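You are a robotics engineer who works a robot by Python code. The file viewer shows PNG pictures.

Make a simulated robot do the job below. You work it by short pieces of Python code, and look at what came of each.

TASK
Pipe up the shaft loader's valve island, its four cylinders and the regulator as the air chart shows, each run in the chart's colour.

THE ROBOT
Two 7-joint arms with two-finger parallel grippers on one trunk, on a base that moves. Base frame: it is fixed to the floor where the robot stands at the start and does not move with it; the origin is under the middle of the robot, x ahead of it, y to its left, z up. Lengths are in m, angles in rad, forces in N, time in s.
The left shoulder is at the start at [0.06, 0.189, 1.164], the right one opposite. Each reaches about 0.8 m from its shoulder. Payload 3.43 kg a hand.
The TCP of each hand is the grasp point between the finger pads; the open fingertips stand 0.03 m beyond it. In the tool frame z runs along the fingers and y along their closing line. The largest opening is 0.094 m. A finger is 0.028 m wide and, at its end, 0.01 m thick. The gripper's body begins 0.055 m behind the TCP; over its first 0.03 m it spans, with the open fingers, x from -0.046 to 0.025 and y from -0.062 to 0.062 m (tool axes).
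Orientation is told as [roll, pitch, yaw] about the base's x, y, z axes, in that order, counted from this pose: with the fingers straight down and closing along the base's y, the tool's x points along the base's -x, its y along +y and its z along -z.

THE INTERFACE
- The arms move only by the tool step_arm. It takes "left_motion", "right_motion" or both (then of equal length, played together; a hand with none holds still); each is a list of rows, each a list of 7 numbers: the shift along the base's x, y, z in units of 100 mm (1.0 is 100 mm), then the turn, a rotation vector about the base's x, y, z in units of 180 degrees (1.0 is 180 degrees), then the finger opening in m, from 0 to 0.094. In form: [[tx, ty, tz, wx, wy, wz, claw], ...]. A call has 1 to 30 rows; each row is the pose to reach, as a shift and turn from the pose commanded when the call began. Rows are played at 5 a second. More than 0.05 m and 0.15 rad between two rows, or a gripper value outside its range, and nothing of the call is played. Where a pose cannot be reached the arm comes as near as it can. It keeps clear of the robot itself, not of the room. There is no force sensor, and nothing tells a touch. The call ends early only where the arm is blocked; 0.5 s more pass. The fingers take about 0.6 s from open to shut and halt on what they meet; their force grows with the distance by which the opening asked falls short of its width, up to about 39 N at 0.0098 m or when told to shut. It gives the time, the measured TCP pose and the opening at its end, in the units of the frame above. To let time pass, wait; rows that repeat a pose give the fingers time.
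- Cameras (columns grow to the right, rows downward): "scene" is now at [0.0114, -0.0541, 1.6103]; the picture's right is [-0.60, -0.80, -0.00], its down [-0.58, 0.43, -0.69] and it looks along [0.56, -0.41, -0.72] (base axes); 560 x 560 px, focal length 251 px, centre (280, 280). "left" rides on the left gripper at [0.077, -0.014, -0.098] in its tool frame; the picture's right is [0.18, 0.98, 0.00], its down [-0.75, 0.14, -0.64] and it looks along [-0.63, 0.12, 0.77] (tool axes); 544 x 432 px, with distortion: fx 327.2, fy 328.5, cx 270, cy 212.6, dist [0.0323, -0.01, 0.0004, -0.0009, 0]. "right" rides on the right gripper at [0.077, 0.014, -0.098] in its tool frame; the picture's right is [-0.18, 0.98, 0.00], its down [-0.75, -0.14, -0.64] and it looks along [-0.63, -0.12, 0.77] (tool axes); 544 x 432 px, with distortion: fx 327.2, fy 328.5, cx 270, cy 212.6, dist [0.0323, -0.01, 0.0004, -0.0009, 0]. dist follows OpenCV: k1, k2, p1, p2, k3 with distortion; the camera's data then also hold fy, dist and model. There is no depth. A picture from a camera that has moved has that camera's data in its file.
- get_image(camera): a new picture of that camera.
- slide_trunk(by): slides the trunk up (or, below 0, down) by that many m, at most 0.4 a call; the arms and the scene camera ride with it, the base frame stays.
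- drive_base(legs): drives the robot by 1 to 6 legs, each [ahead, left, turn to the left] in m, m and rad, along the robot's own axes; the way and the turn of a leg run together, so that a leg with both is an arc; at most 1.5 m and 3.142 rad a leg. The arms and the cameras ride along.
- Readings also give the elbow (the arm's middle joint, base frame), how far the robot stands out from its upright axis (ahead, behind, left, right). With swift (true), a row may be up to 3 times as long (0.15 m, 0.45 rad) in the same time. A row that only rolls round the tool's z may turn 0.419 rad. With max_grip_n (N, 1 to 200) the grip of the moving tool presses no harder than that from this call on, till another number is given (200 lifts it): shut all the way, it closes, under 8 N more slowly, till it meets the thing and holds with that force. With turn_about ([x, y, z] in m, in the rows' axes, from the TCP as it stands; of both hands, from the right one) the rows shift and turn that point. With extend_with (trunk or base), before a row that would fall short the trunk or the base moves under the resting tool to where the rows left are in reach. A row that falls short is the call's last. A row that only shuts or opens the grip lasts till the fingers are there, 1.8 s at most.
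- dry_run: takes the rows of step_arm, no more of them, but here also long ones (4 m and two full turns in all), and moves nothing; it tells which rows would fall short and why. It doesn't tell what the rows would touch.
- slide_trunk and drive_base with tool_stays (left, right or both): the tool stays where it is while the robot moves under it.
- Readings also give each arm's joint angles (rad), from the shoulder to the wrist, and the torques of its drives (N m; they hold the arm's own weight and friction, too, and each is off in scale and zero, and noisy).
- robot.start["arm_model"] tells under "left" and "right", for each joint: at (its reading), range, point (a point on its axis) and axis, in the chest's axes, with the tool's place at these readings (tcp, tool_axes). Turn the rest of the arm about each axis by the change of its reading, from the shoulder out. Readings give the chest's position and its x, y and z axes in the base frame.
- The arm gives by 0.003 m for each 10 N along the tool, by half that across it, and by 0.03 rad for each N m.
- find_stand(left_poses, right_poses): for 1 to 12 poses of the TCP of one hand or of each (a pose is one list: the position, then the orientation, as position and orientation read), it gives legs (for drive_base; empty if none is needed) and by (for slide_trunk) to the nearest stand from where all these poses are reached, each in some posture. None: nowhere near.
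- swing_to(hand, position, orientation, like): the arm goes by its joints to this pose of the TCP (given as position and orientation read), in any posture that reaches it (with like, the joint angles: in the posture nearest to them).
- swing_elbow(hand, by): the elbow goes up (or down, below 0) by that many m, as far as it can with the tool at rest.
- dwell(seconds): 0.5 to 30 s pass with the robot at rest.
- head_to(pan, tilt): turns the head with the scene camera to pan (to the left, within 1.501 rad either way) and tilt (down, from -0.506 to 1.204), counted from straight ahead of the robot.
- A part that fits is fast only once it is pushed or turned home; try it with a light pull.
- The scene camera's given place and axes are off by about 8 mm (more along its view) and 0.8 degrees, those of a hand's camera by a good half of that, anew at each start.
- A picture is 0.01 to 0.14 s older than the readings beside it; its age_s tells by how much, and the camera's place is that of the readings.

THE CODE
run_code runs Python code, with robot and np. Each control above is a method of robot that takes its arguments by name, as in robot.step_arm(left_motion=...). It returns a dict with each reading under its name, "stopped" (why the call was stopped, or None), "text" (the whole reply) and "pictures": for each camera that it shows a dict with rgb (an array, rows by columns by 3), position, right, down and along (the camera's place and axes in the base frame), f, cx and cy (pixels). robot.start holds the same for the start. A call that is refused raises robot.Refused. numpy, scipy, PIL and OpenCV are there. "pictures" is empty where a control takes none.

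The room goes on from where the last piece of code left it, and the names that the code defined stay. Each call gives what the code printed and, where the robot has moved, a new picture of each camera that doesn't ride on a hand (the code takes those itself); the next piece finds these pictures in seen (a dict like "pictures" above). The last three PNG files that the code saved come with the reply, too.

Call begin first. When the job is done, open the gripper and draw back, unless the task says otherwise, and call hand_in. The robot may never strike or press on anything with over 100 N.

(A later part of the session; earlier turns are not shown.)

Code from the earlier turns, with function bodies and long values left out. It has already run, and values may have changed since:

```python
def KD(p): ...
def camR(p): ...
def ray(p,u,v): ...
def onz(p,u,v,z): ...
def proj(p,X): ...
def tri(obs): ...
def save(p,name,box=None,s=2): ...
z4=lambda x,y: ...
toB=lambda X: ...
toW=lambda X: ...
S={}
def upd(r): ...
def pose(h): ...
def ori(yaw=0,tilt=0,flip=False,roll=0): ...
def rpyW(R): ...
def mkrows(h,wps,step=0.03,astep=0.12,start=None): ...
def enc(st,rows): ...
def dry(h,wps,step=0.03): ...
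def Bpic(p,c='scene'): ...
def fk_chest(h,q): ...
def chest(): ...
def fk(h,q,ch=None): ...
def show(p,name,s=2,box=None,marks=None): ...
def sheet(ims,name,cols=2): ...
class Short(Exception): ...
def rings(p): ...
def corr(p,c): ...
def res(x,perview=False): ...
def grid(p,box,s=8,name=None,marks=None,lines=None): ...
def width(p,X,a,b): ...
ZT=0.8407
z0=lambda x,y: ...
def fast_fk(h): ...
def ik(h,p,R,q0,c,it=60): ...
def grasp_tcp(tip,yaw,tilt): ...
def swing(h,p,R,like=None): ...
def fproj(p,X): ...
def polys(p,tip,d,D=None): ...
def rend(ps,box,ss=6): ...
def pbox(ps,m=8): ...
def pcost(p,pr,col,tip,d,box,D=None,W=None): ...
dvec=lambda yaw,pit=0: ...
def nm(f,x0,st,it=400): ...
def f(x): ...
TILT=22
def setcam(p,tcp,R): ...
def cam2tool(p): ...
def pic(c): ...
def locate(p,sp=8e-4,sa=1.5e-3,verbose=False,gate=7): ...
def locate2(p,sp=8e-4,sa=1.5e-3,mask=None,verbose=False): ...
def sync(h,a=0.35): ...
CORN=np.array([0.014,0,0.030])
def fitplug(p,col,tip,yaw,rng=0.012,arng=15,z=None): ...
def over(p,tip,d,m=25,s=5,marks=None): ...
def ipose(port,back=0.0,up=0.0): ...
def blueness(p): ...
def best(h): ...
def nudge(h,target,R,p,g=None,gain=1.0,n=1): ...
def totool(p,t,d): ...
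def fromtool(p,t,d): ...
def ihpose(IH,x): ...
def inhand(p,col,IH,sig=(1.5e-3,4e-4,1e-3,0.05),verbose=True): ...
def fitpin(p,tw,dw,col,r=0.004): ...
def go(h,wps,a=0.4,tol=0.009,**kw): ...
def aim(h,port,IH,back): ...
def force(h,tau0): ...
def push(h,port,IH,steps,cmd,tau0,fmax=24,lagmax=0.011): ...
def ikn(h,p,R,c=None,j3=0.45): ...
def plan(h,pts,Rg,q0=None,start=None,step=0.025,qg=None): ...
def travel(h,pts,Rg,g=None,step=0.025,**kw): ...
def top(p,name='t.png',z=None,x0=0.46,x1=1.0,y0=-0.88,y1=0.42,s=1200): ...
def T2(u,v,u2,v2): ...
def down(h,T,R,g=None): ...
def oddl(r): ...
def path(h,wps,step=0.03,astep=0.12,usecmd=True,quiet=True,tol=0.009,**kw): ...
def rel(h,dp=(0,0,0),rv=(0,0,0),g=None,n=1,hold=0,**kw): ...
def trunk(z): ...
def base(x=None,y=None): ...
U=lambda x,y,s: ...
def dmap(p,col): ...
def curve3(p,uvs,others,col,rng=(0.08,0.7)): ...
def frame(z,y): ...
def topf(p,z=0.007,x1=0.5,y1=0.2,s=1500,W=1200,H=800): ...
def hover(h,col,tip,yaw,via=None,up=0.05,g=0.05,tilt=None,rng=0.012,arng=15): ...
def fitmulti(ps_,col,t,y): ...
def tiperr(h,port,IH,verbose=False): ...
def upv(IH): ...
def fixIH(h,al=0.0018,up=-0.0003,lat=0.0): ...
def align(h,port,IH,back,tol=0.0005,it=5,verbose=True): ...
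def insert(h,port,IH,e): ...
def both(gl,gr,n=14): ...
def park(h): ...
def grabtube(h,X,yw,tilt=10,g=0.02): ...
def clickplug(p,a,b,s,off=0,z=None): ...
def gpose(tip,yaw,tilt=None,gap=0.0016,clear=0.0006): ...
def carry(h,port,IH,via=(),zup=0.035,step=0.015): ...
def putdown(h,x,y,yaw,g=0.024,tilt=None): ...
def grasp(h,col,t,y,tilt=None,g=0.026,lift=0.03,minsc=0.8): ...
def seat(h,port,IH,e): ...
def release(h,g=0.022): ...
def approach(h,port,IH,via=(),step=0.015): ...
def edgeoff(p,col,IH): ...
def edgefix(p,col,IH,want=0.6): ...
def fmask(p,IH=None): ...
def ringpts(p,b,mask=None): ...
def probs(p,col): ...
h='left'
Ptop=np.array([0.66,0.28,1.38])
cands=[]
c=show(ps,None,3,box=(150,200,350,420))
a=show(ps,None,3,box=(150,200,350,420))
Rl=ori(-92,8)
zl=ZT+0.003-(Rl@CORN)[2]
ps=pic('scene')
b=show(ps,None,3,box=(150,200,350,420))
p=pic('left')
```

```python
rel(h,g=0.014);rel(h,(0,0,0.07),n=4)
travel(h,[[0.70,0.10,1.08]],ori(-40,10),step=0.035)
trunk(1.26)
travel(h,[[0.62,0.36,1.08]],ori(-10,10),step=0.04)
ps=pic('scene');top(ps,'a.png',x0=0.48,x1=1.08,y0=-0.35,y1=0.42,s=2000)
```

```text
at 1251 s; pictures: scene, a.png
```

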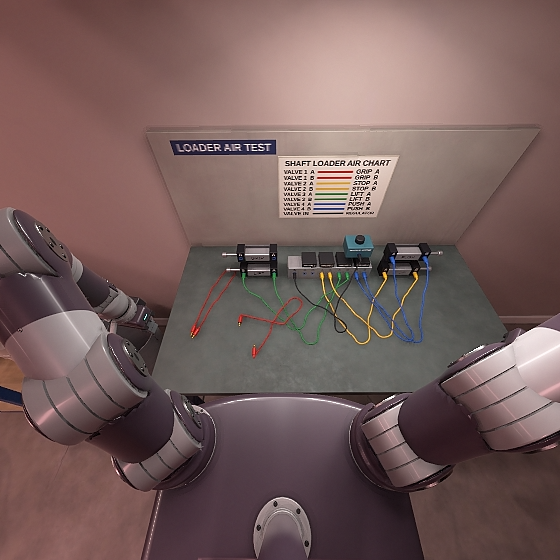

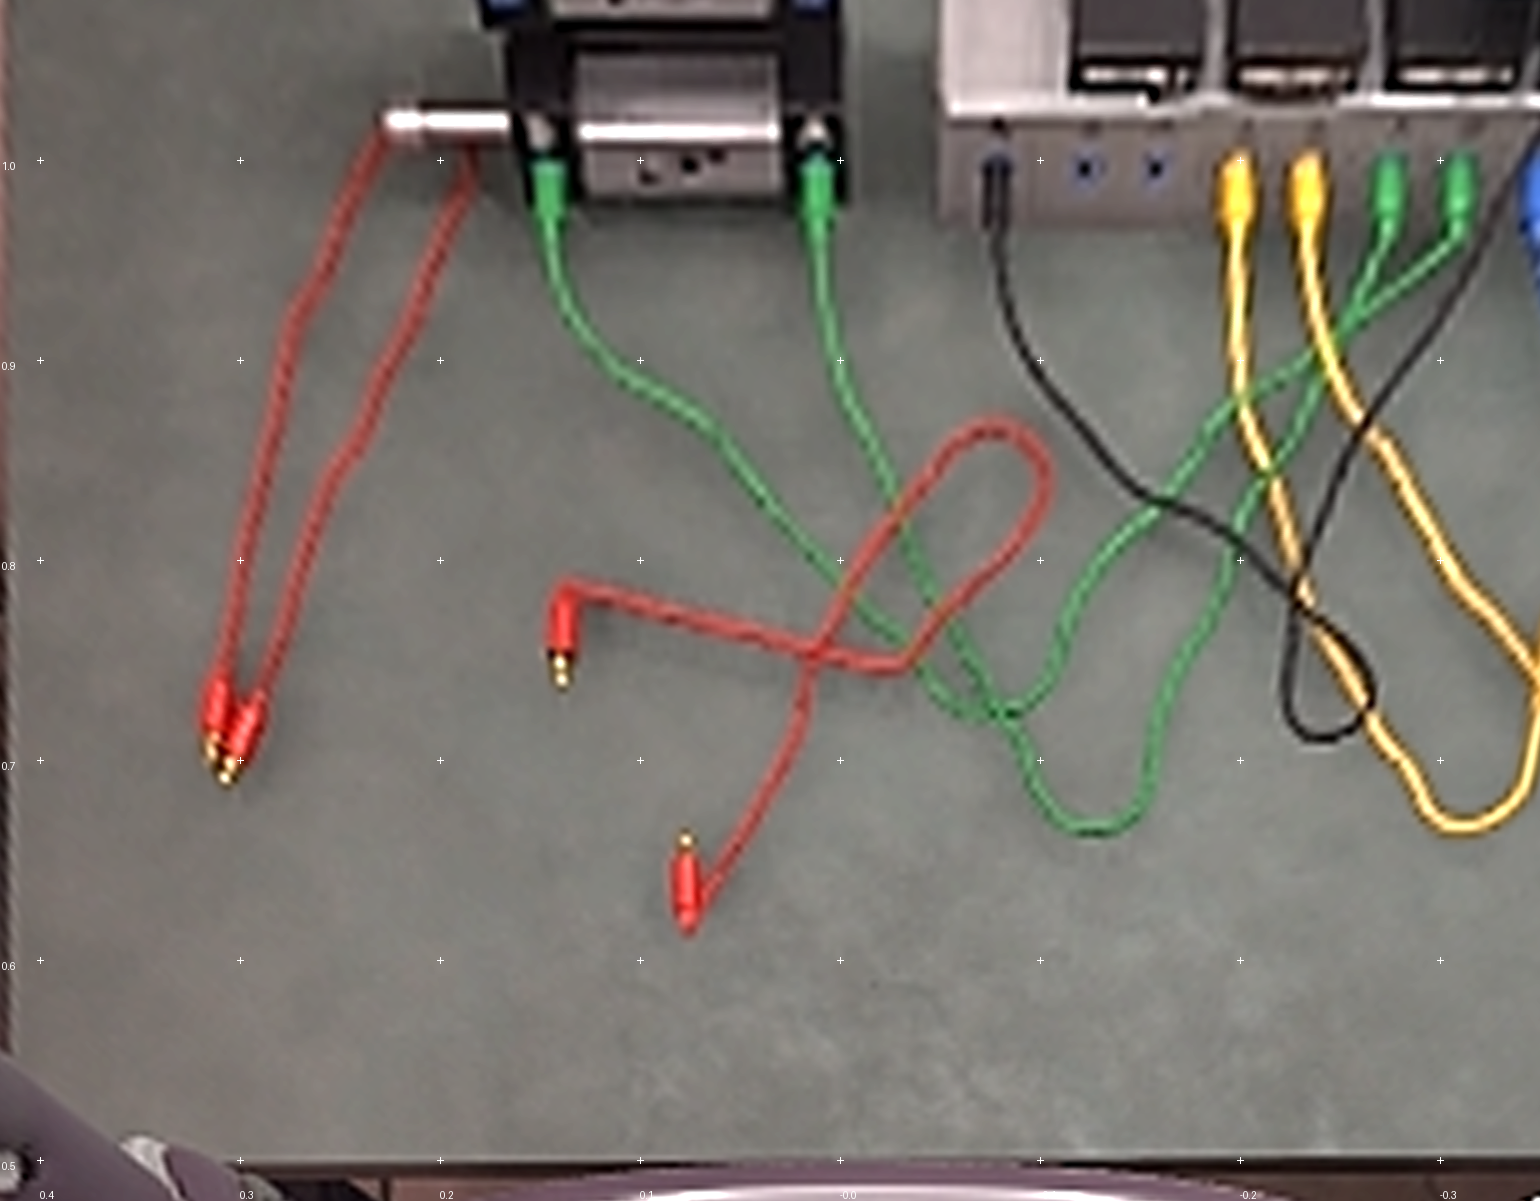

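```python
def unfold(h,X,yw,head,shift=(0,0),yw2=None,tilt=10,g=0.016):
    T,R=grabtube(h,X,yw,tilt,g=g)
    R2=ori(yw if yw2 is None else yw2,tilt);d=dvec(np.radians(head));T1=T+[shift[0],shift[1],0]
    go(h,[(T+[0,0,0.05],R),(T1+[0,0,0.075],R2)],step=0.01);rel(h,n=4)
    go(h,[(T1+[0,0,0.055]-0.005*d,R2),(T1+[0,0,0.03]-0.03*d,R2),(T1+[0,0,0.002]-0.065*d,R2)],step=0.007)
    rel(h,g=0.012);rel(h,(0,0,0.06),n=4)
    return T1-0.065*d
h='left'
travel(h,[[0.72,0.15,1.03],[0.77,0.06,0.93]],ori(77,10),g=0.04,step=0.035)
p=pic('left'); show(p,'a.png',2);print(S['left_joint angles'])
```

```text
[-0.316, 1.016, 0.26, 1.401, -0.354, 0.508, 1.979]
at 1255 s; pictures: scene, a.png
```

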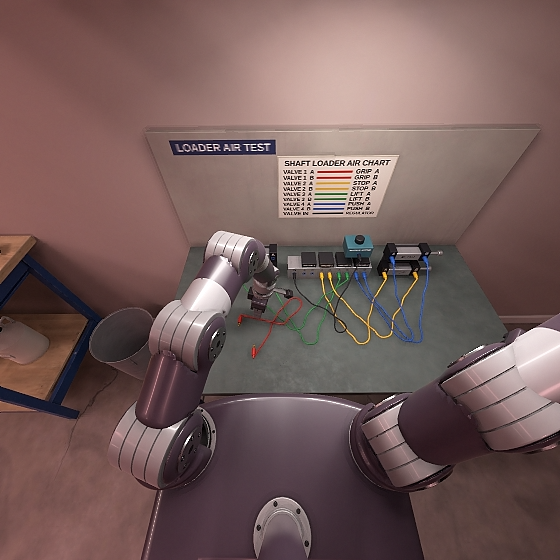

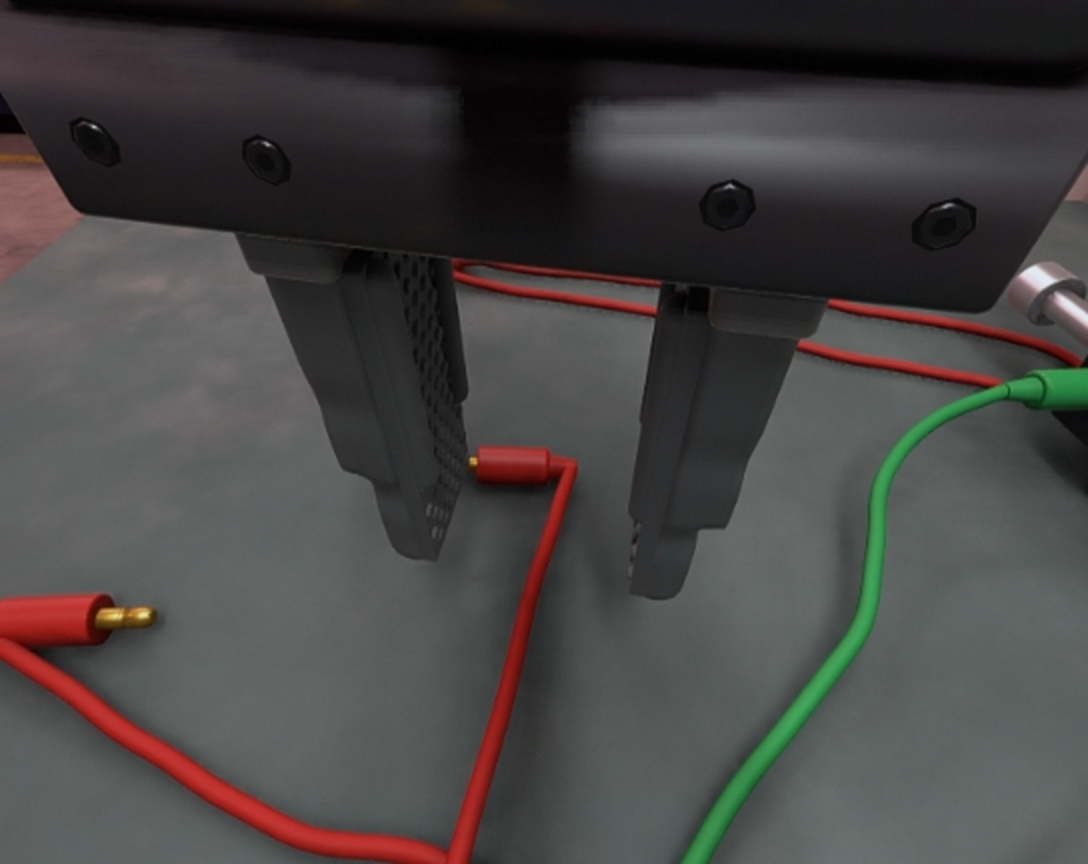

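```python
A=onz(p,*U(524,635,2),0.848);B=onz(p,*U(508,700,2),0.849);J=onz(p,*U(572,466,2),0.8476);print(A,B,J)
yw=np.degrees(np.arctan2(A[1]-B[1],A[0]-B[0]));print(yw)
X=(A+B)/2
Tn=unfold(h,X,yw,72,shift=(0.01,0.045),g=0.02)
go(h,[(Tn+0.075*dvec(np.radians(72))+[0,0,0.08],ori(72,15),0.06)],step=0.03)
p=pic('left'); show(p,'a.png',2)
```

```text
[0.7664 0.0683 0.848 ] [0.7619 0.0488 0.849 ] [0.7853 0.1387 0.8476]
77.06815496378977
gap 0.0037
at 1268 s; pictures: scene, a.png
```

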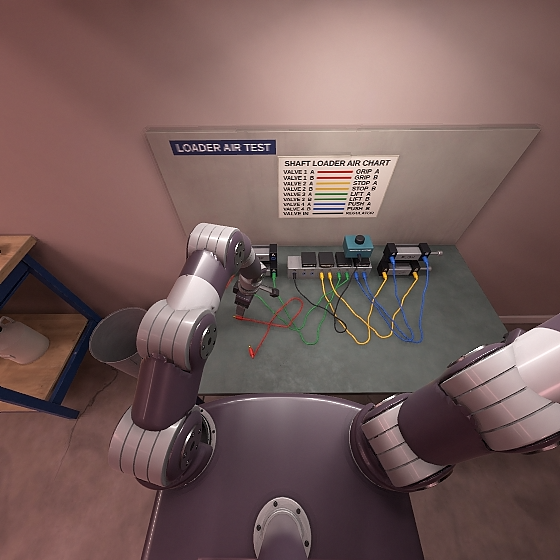

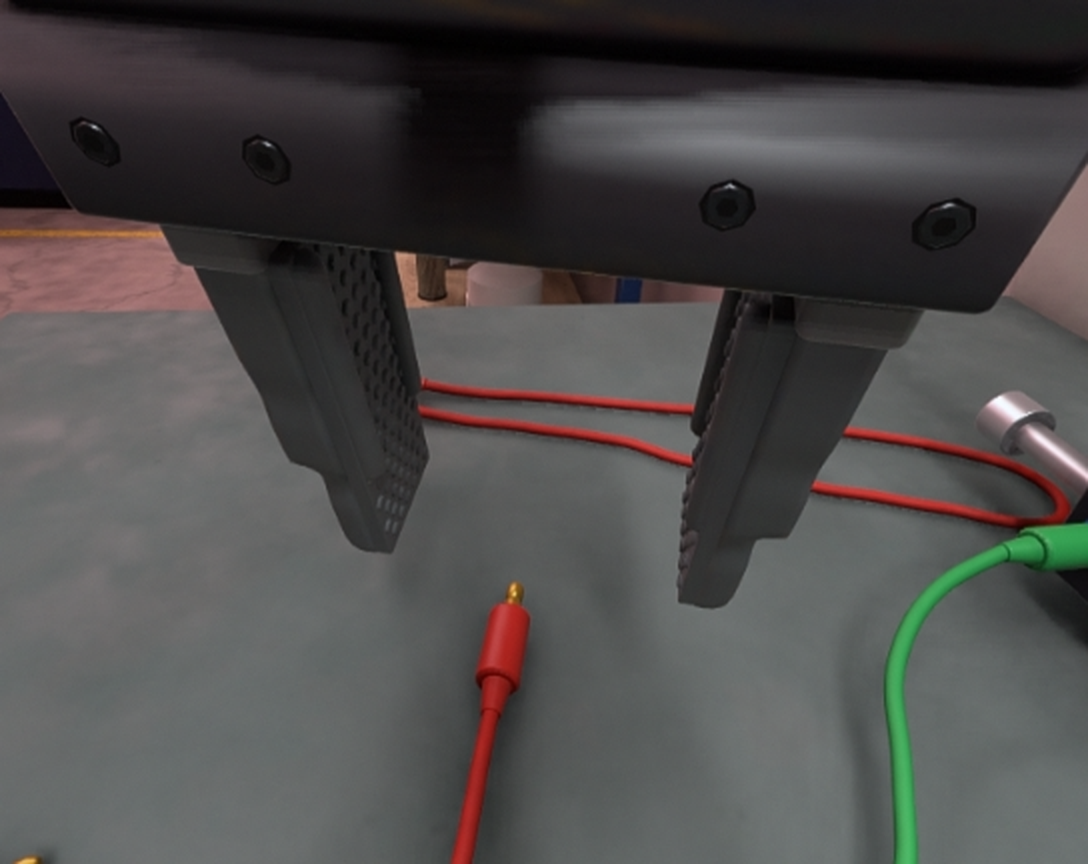

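```python
tip,yaw=clickplug(p,(516,584),(491,712),2,0.0);print(tip,yaw)
t,y,p=hover(h,'r',tip,yaw)
```

```text
[0.7799 0.1693 0.8476] 75.74494358455495
hover [0.7798 0.168  0.8476] 75.5 1.01 [-0.255, 0.988, 0.351, 1.415, -0.81, 0.539, 2.311]
at 1269 s; pictures: scene, a.png
```

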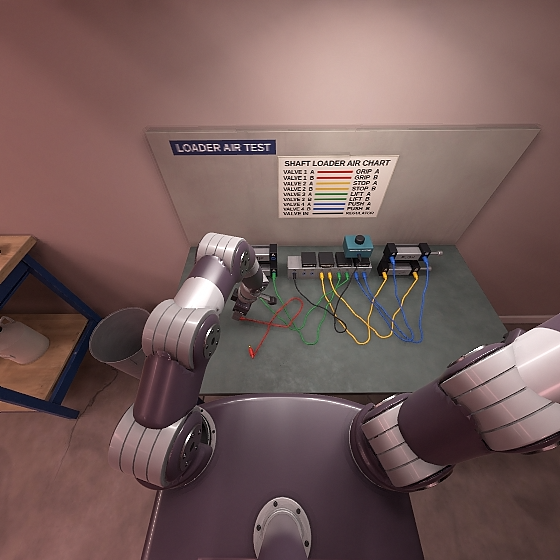

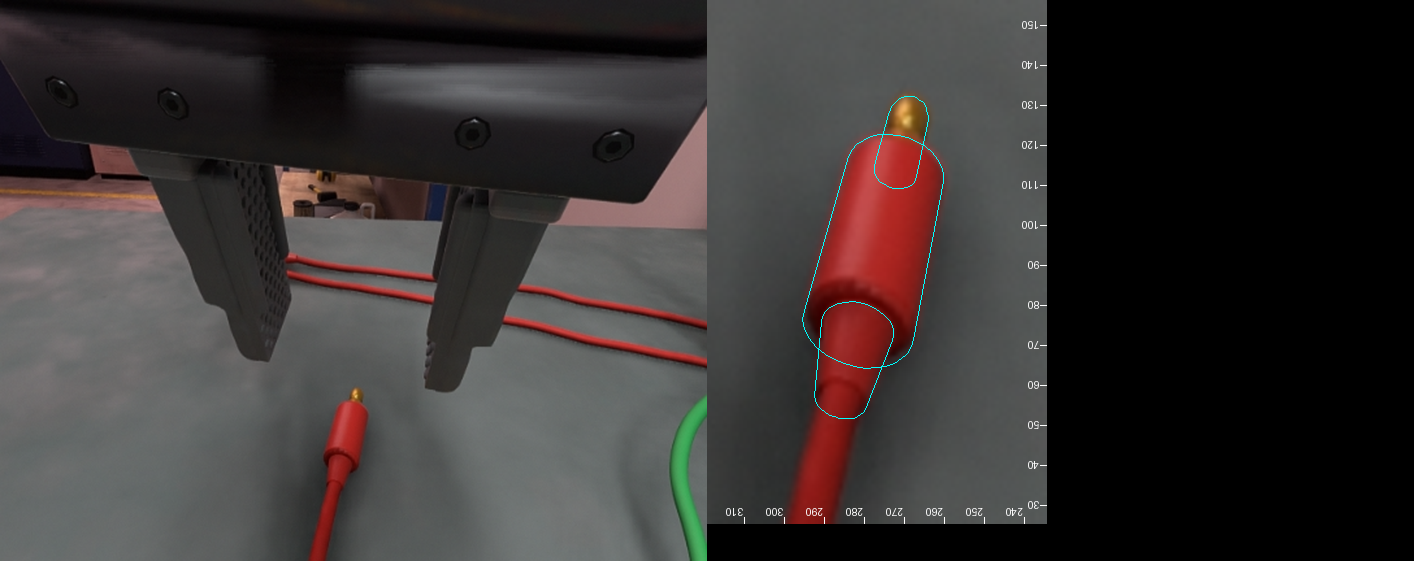

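```python
p=grasp(h,'r',t,y)
IHL=edgefix(p,'r',fixIH(h,al=0.0008,up=0.0))
travel(h,[[0.79,0.14,1.03]],ori(10,TILT),step=0.015)
trunk(1.24)
q,e=approach(h,'GRIPB',IHL,via=[[0.85,0.14,1.05]])
ps=pic('scene');top(ps,'c.png',x0=0.48,x1=1.08,y0=-0.35,y1=0.42,s=1500)
```

```text
fit [0.7801 0.168  0.8476] 75.6 0.99 hand-goal mm [-0.6  0.2 21.9]
  fit [0.7801 0.1664 0.8476] 75.6 0.93 hand-goal mm [0.3 1.3 1.8]
  fit [0.779  0.1668 0.8476] 75.6 0.93 hand-goal mm [ 0.2 -0.4 -0.1]
  gap 0.0122 0.0122 IH [-27.5687   0.      39.8316] lat 0.1
  edge px [1.8 1.7 1.7 1.6 1.8 1.7]
  q [-0.051, 1.093, -0.171, 1.471, -0.061, 0.365, 0.11] gap 0.0122
  align 0 [-17.4  -0.5  15.4] dir [ 0.2 -0.1] {'GRIPA': 40, 'LIFTA': 23, 'LIFTB': 24}
  align 3 [-6.7  0.3 -0.3] dir [ 0.2 -0.1] {'GRIPA': 18, 'LIFTA': 20, 'LIFTB': 23}
at 1284 s; pictures: scene, b.png, a.png, c.png
```

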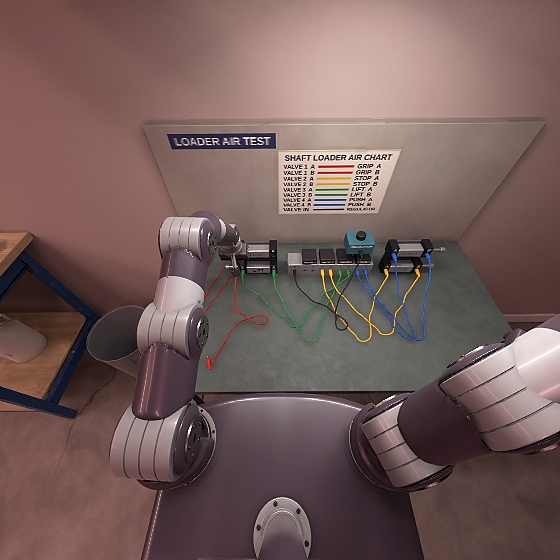

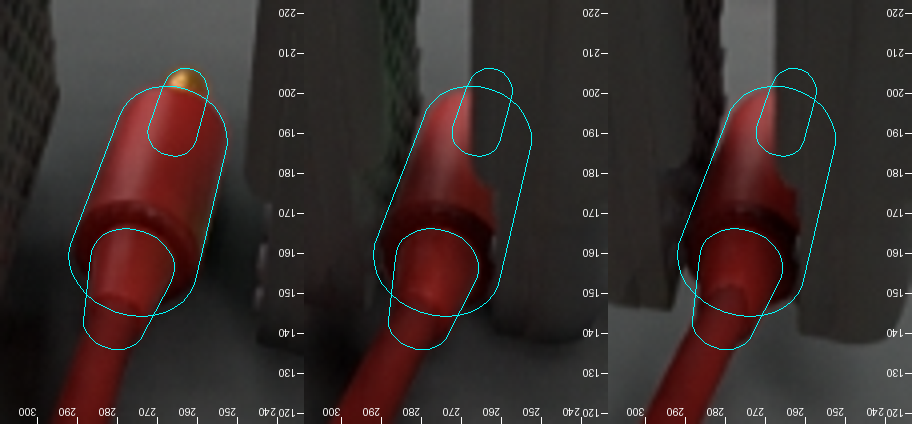

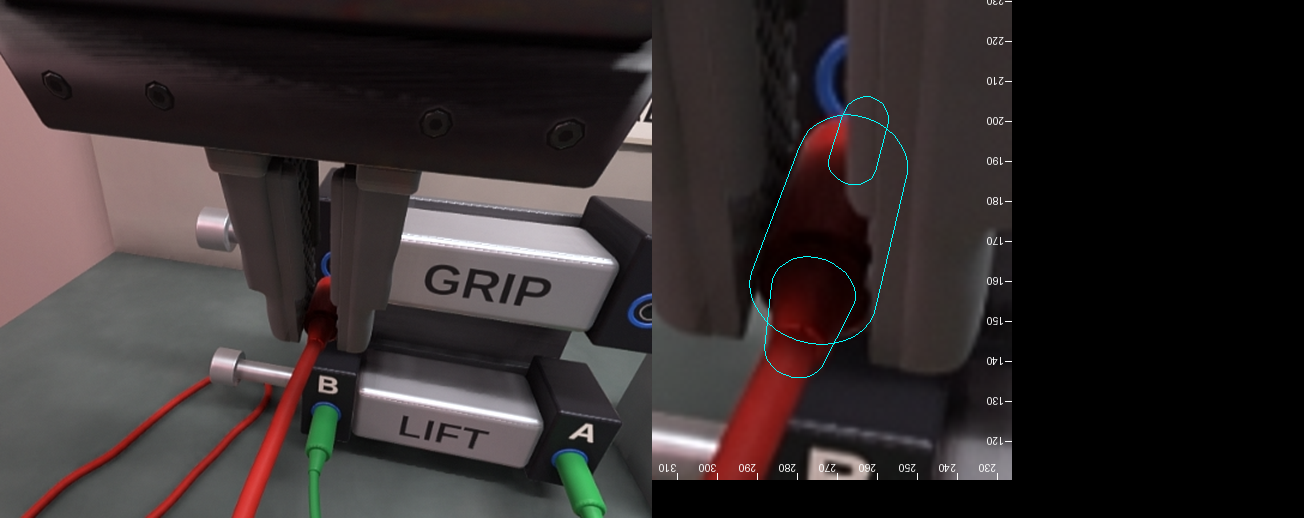

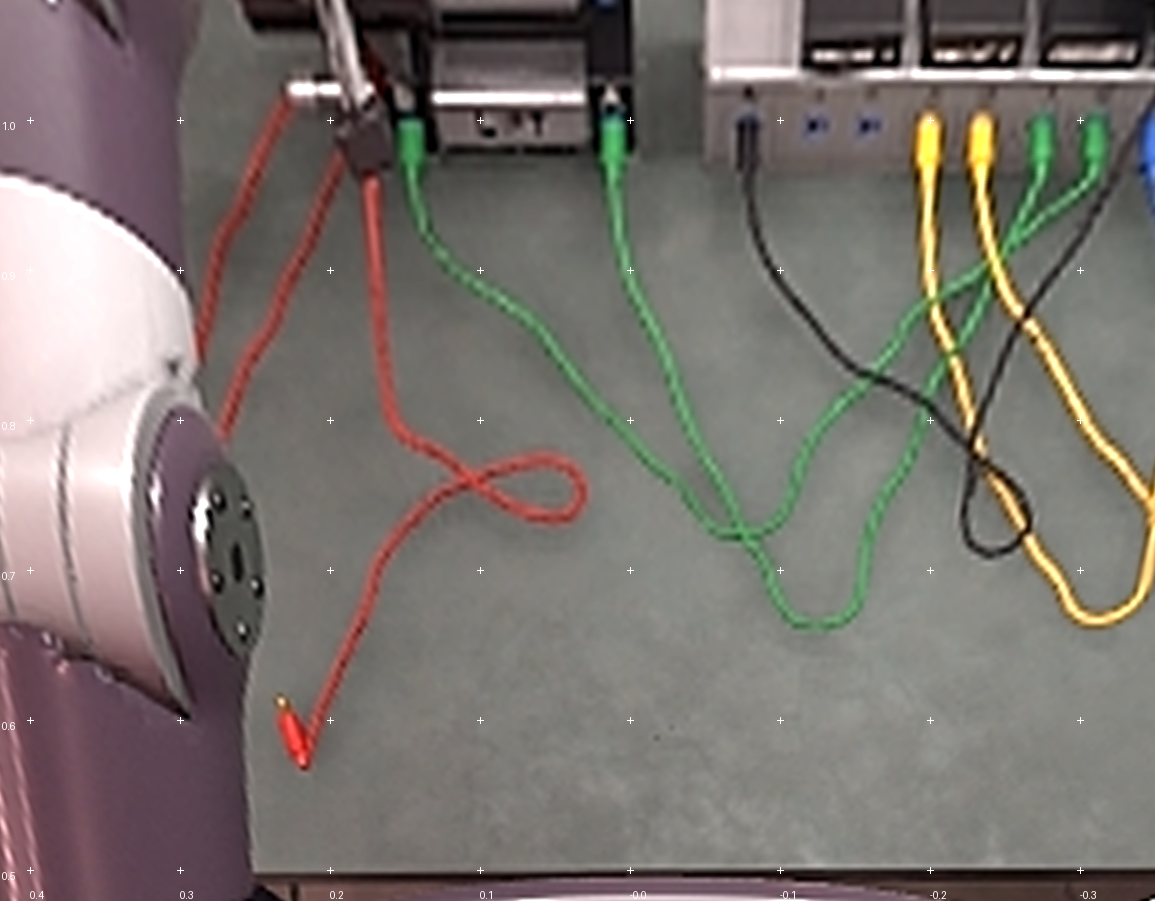

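```python
seat(h,'GRIPB',IHL,e)
p=pic('left');show(p,'c.png',1.5)
rel('left',(-0.04,0,0.04),n=3);park('left')
ps=pic('scene');top(ps,'a.png',x0=0.48,x1=1.08,y0=-0.35,y1=0.42,s=1500)
```

```text
cmd 3.0 tip [2.  0.4 0.5] F [ 2. -0.  1.] gap 0.0122
  cmd 6.0 tip [3.1 0.3 0.6] F [4. 0. 0.] gap 0.0122
  cmd 9.0 tip [6.6 0.3 0.4] F [4. 1. 0.] gap 0.0122
  cmd 12.0 tip [7.6 0.4 0.3] F [7. 1. 1.] gap 0.0122
  cmd 15.0 tip [ 8.9  0.4 -0.1] F [9. 1. 2.] gap 0.0122
  cmd 18.0 tip [12.8  0.3 -0.3] F [ 8. -1.  2.] gap 0.0121
  cmd 21.0 tip [13.6  0.4 -0.3] F [12. -0.  3.] gap 0.0122
  cmd 24.0 tip [13.7  0.3 -0.4] F [15. -0.  5.] gap 0.0122
  cmd 15.7 tip [13.6  0.2  0.2] F [4. 0. 2.] gap 0.0123
  cmd 13.7 tip [13.7  0.2  0.1] F [0. 0. 3.] gap 0.0123
  cmd 11.7 tip [13.6  0.2  0.5] F [-4.  1.  4.] gap 0.0123
  deepest 13.7, under pull 13.6 (F -4)
at 1298 s; pictures: scene, b.png, c.png, a.png
```

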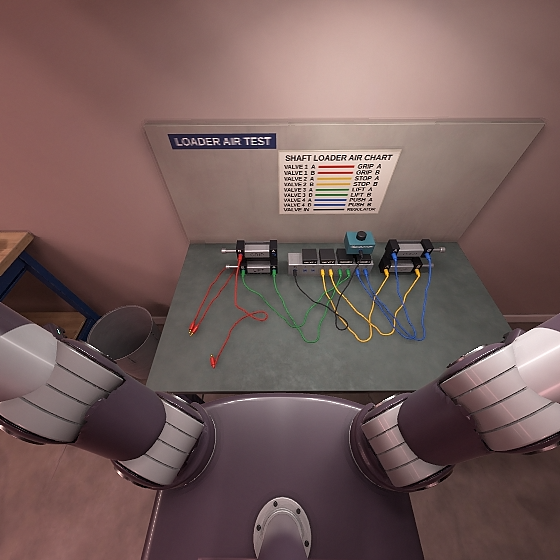

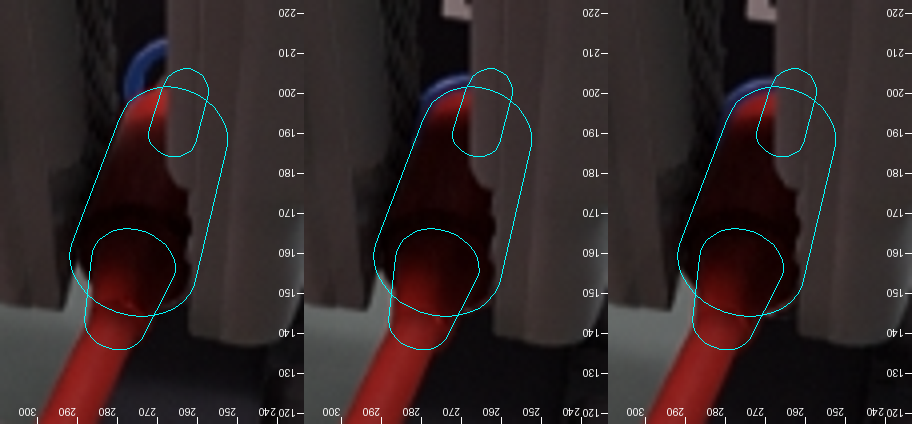

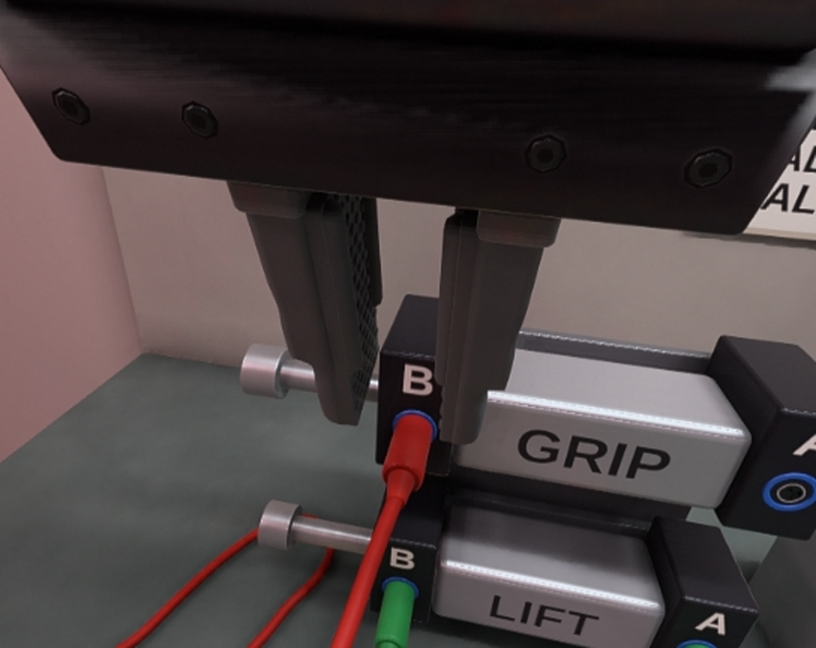

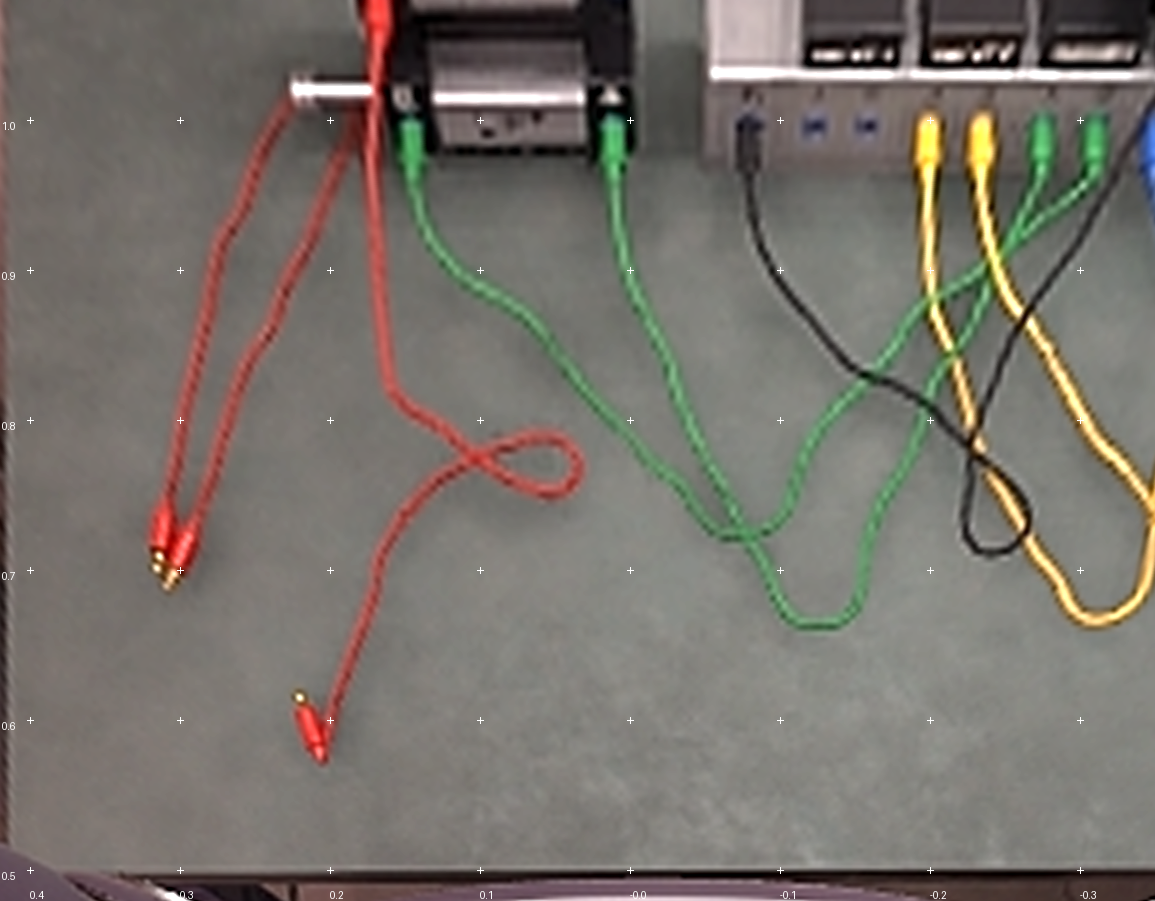

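```python
h='left'
travel(h,[[0.62,0.25,1.03],[0.635,0.182,0.93]],ori(-22,8),g=0.04,step=0.035)
p=pic('left'); show(p,'a.png',2,marks=fproj(p,np.array([[0.643,0.178,0.845]])));print(S['left_joint angles'])
```

```text
[0.105, 0.204, 1.154, 1.614, 0.977, 0.082, -1.459]
at 1301 s; pictures: scene, a.png
```

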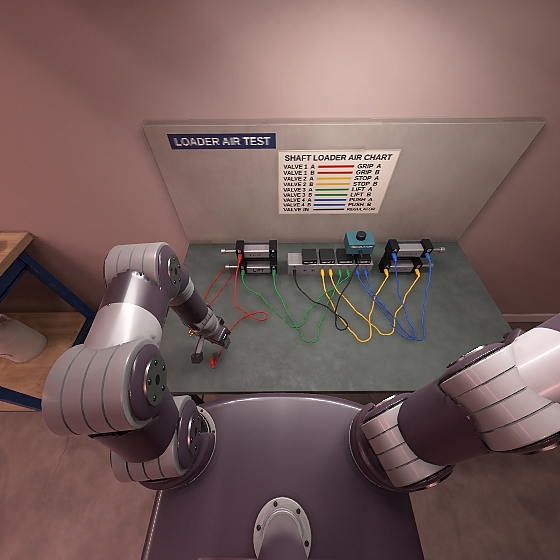

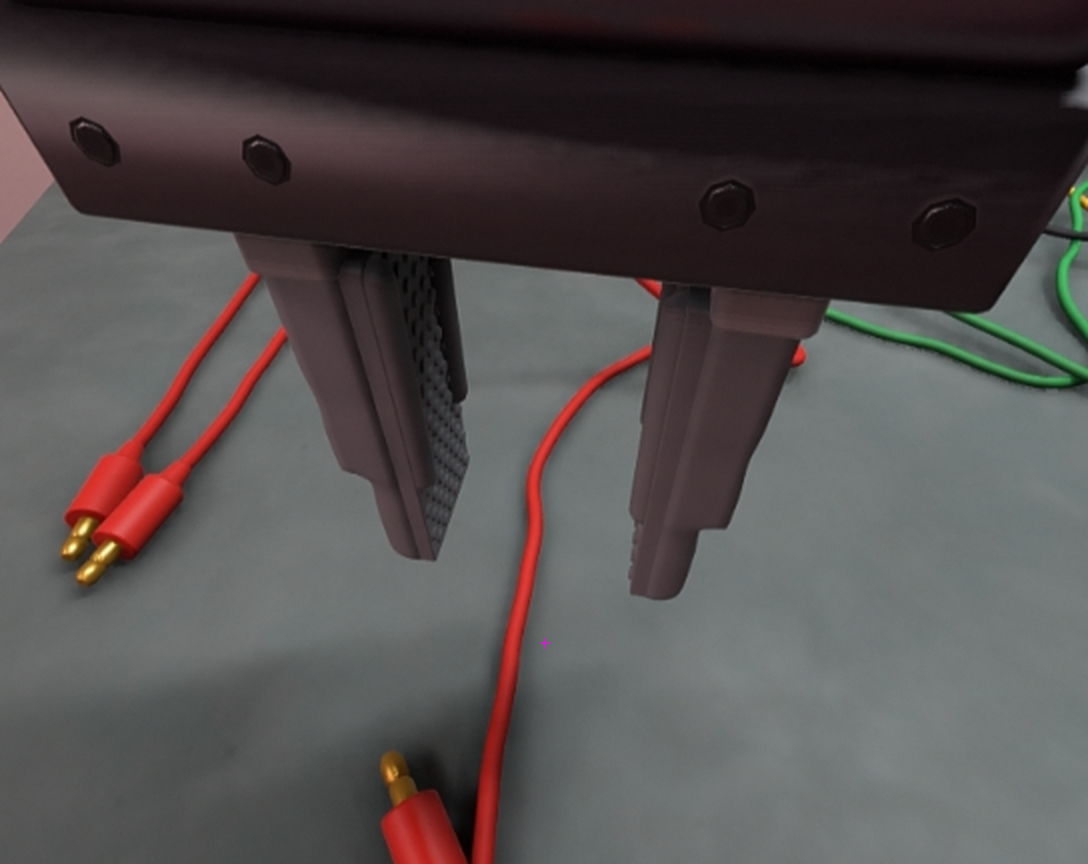

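```python
A=onz(p,*U(520,610,2),0.8445);B=onz(p,*U(508,675,2),0.8445);print(A,B)
yw=np.degrees(np.arctan2(A[1]-B[1],A[0]-B[0]));print(yw)
X=(A+B)/2
base(x=0.20)
travel(h,[[X[0]-0.005,X[1],0.93]],ori(yw,12),step=0.02);print(S['left_joint angles'])
p=pic('left'); show(p,'b.png',1.5,marks=fproj(p,np.array([A,B])))
Tn=unfold(h,X,yw,100,shift=(0.0,0.02),yw2=-65,tilt=12,g=0.018)
travel(h,[[0.62,0.20,0.96]],ori(90,15),g=0.06,step=0.03)
p=pic('left'); show(p,'a.png',2)
```

```text
[0.6558 0.1831 0.8445] [0.6359 0.19   0.8445]
-19.248466799669952
base [ 0.1982 -0.0215  1.2412] -0.15 None
[0.101, 0.52, 0.803, 1.555, 0.88, 0.119, -1.306]
gap 0.0035
at 1323 s; pictures: scene, b.png, a.png
```

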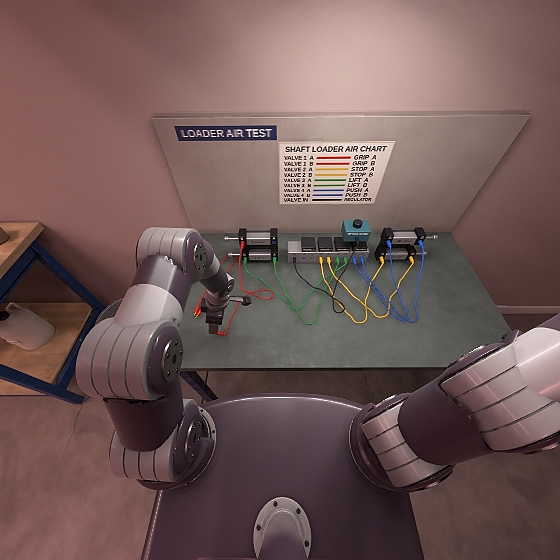

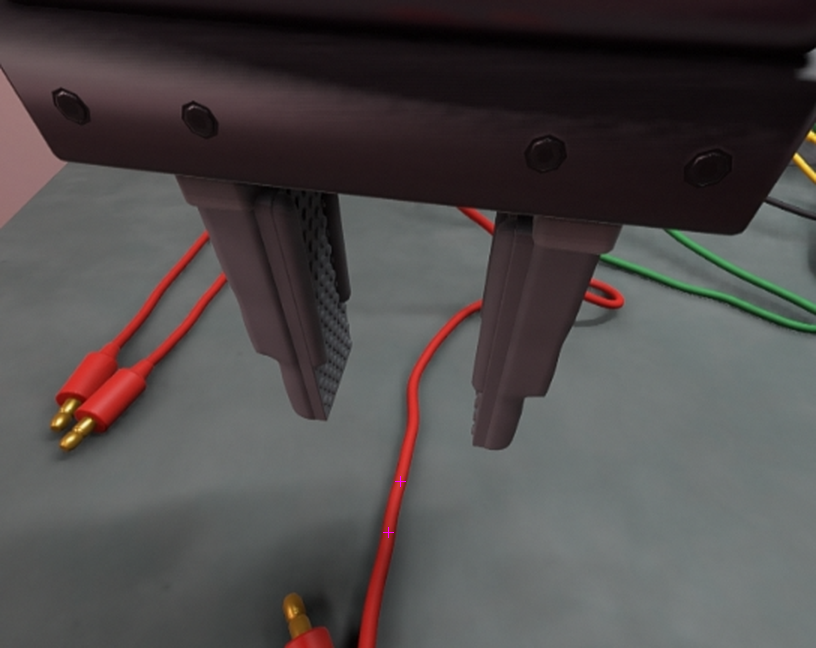

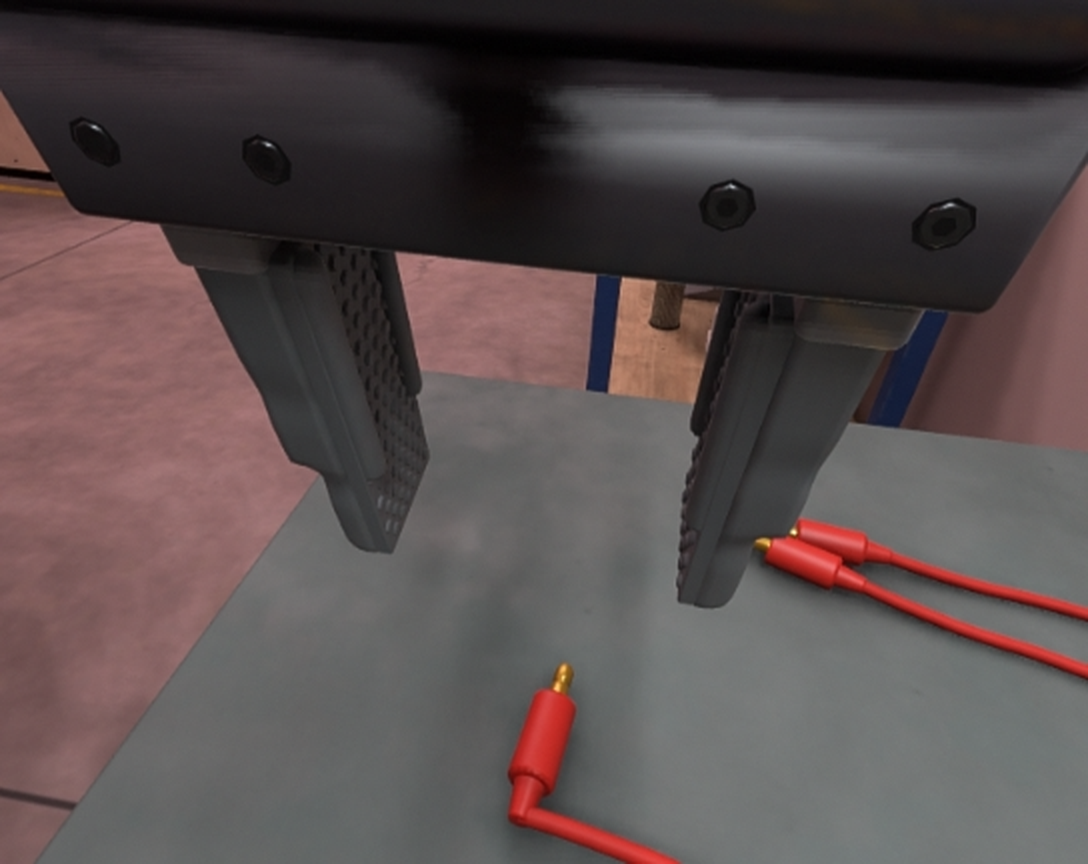

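```python
tip,yaw=clickplug(p,(567,664),(520,818),2,0.0);print(tip,yaw)
A=onz(p,*U(660,858,2),0.8455);B=onz(p,*U(525,818,2),0.8476);print(np.degrees(np.arctan2(A[1]-B[1],A[0]-B[0])))
t,y,p=hover(h,'r',tip,yaw)
```

```text
[0.6259 0.2335 0.8476] 84.18574887574692
-2.3540144951653414
hover [0.6256 0.2306 0.8476] 83.2 0.99 [-0.141, 0.529, 0.967, 1.33, -0.892, 0.508, 2.445]
at 1324 s; pictures: scene, a.png
```

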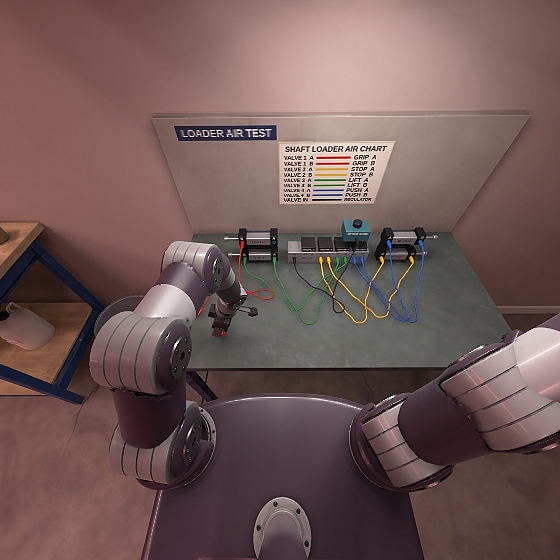

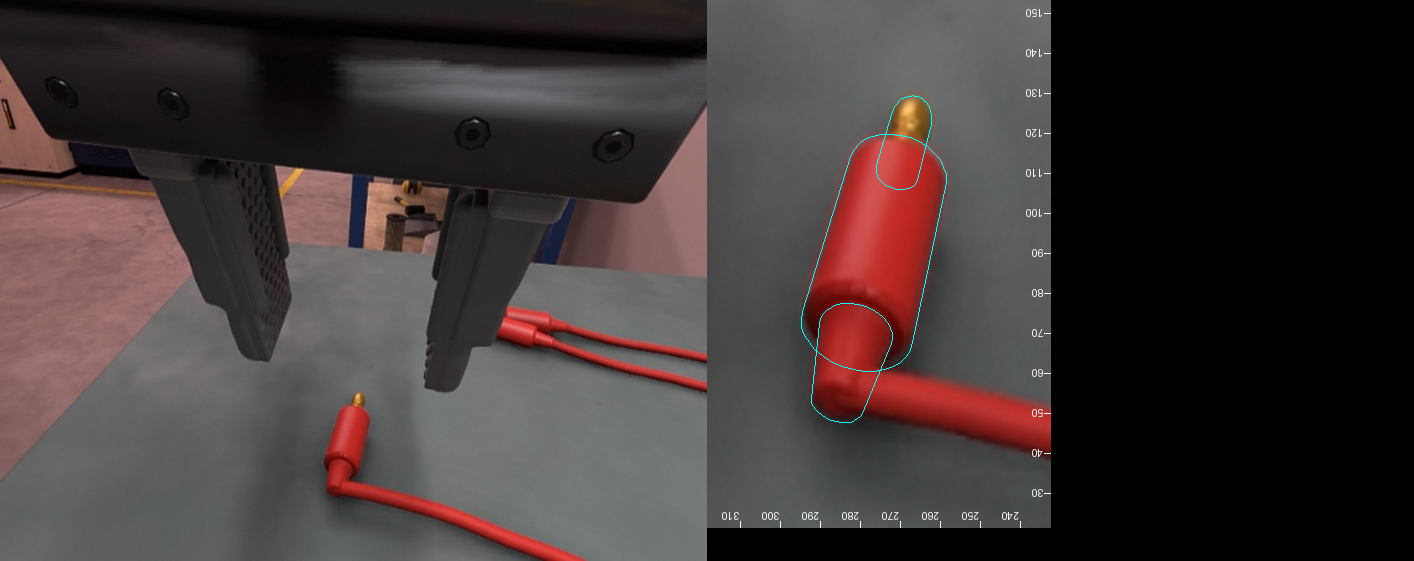

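```python
p=grasp(h,'r',t,y,g=0.022)
IHL=edgefix(p,'r',fixIH(h,al=0.0008,up=0.0))
```

```text
fit [0.6262 0.2306 0.8476] 83.4 0.99 hand-goal mm [-2.4 -1.  21.9]
  fit [0.6263 0.2294 0.8476] 83.7 0.94 hand-goal mm [1.4 1.4 1.3]
  fit [0.6244 0.2314 0.8476] 83.4 0.96 hand-goal mm [ 1.  -1.2  1. ]
  fit [0.6232 0.2303 0.8476] 83.6 0.95 hand-goal mm [ 0.8  0.6 -0.3]
  gap 0.0126 0.0126 IH [-26.5218   0.      39.35  ] lat 0.8
  edge px [0.  0.1 0.2 0.3 0.2 0.1]
at 1329 s; pictures: scene, b.png
```

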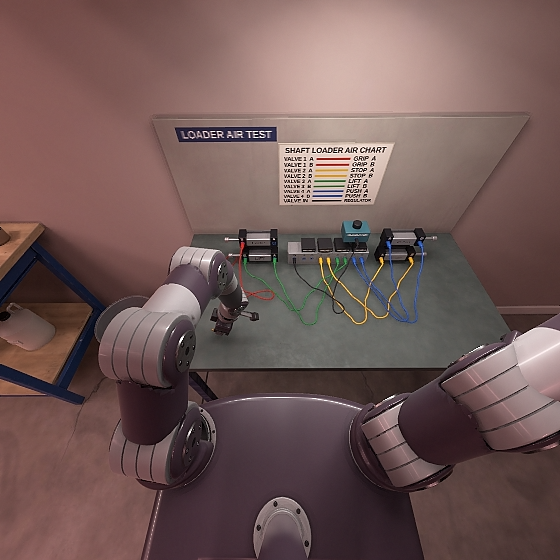

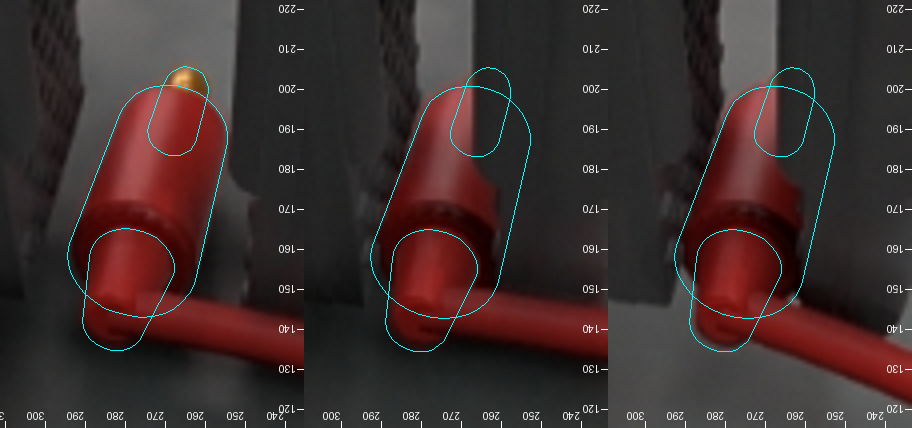

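```python
travel(h,[[0.62,0.19,1.0],[0.62,0.13,1.27]],ori(0,TILT),step=0.02)
base(x=0.275,y=-0.25)
ps=pic('scene');show(ps,'a.png',4,box=(130,200,350,400));print(pose('left')[0])
```

```text
base [ 0.2761 -0.2453  1.2495] -0.05 None
[ 0.6982 -0.0901  1.2707]
at 1336 s; pictures: scene, a.png
```

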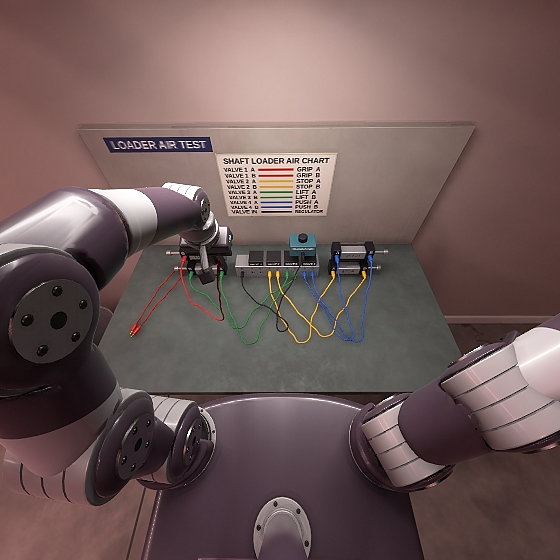

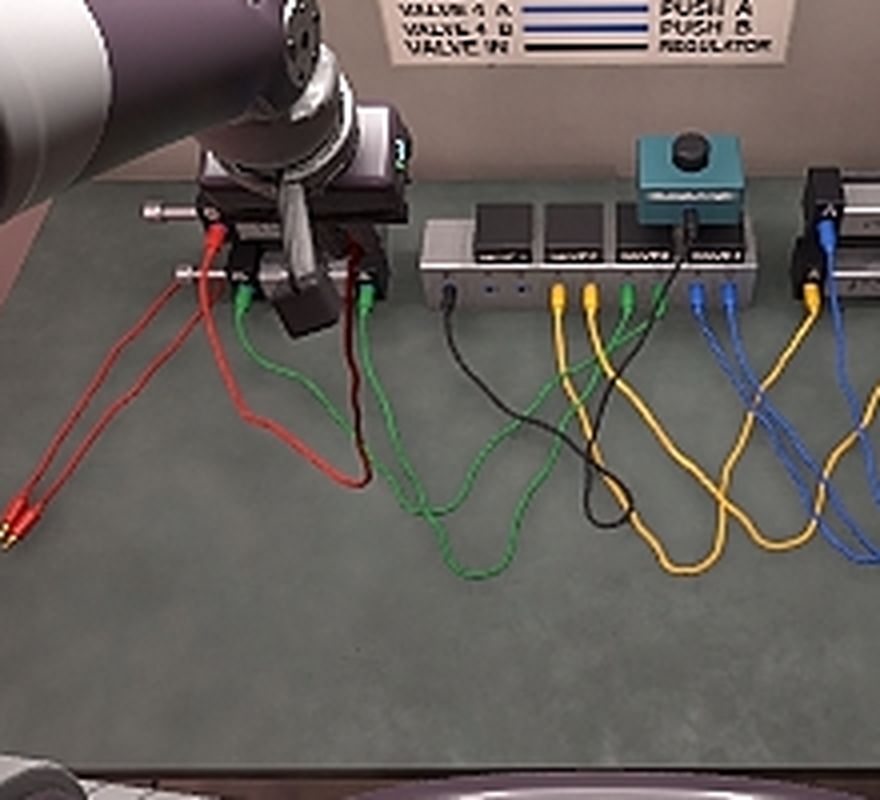

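```python
q,e=approach(h,'1B',IHL,via=[[0.66,-0.16,1.10],[0.70,-0.17,1.0],[0.84,-0.16,0.98]])
```

```text
q [-0.197, 1.227, 0.152, 1.096, -0.253, 0.3, 0.421] gap 0.0126
  align 0 [-18.4  -1.3  14.8] dir [ 0.1 -0.3] {'IN': 25, '2A': 8, '2B': 8, '3A': 12, 'LIFTA': 23}
  align 2 [-5.7 -0.2 -0.2] dir [-0.2  0. ] {'IN': 25, '2B': 8, '3A': 10, 'LIFTA': 19}
at 1347 s; pictures: scene, a.png
```

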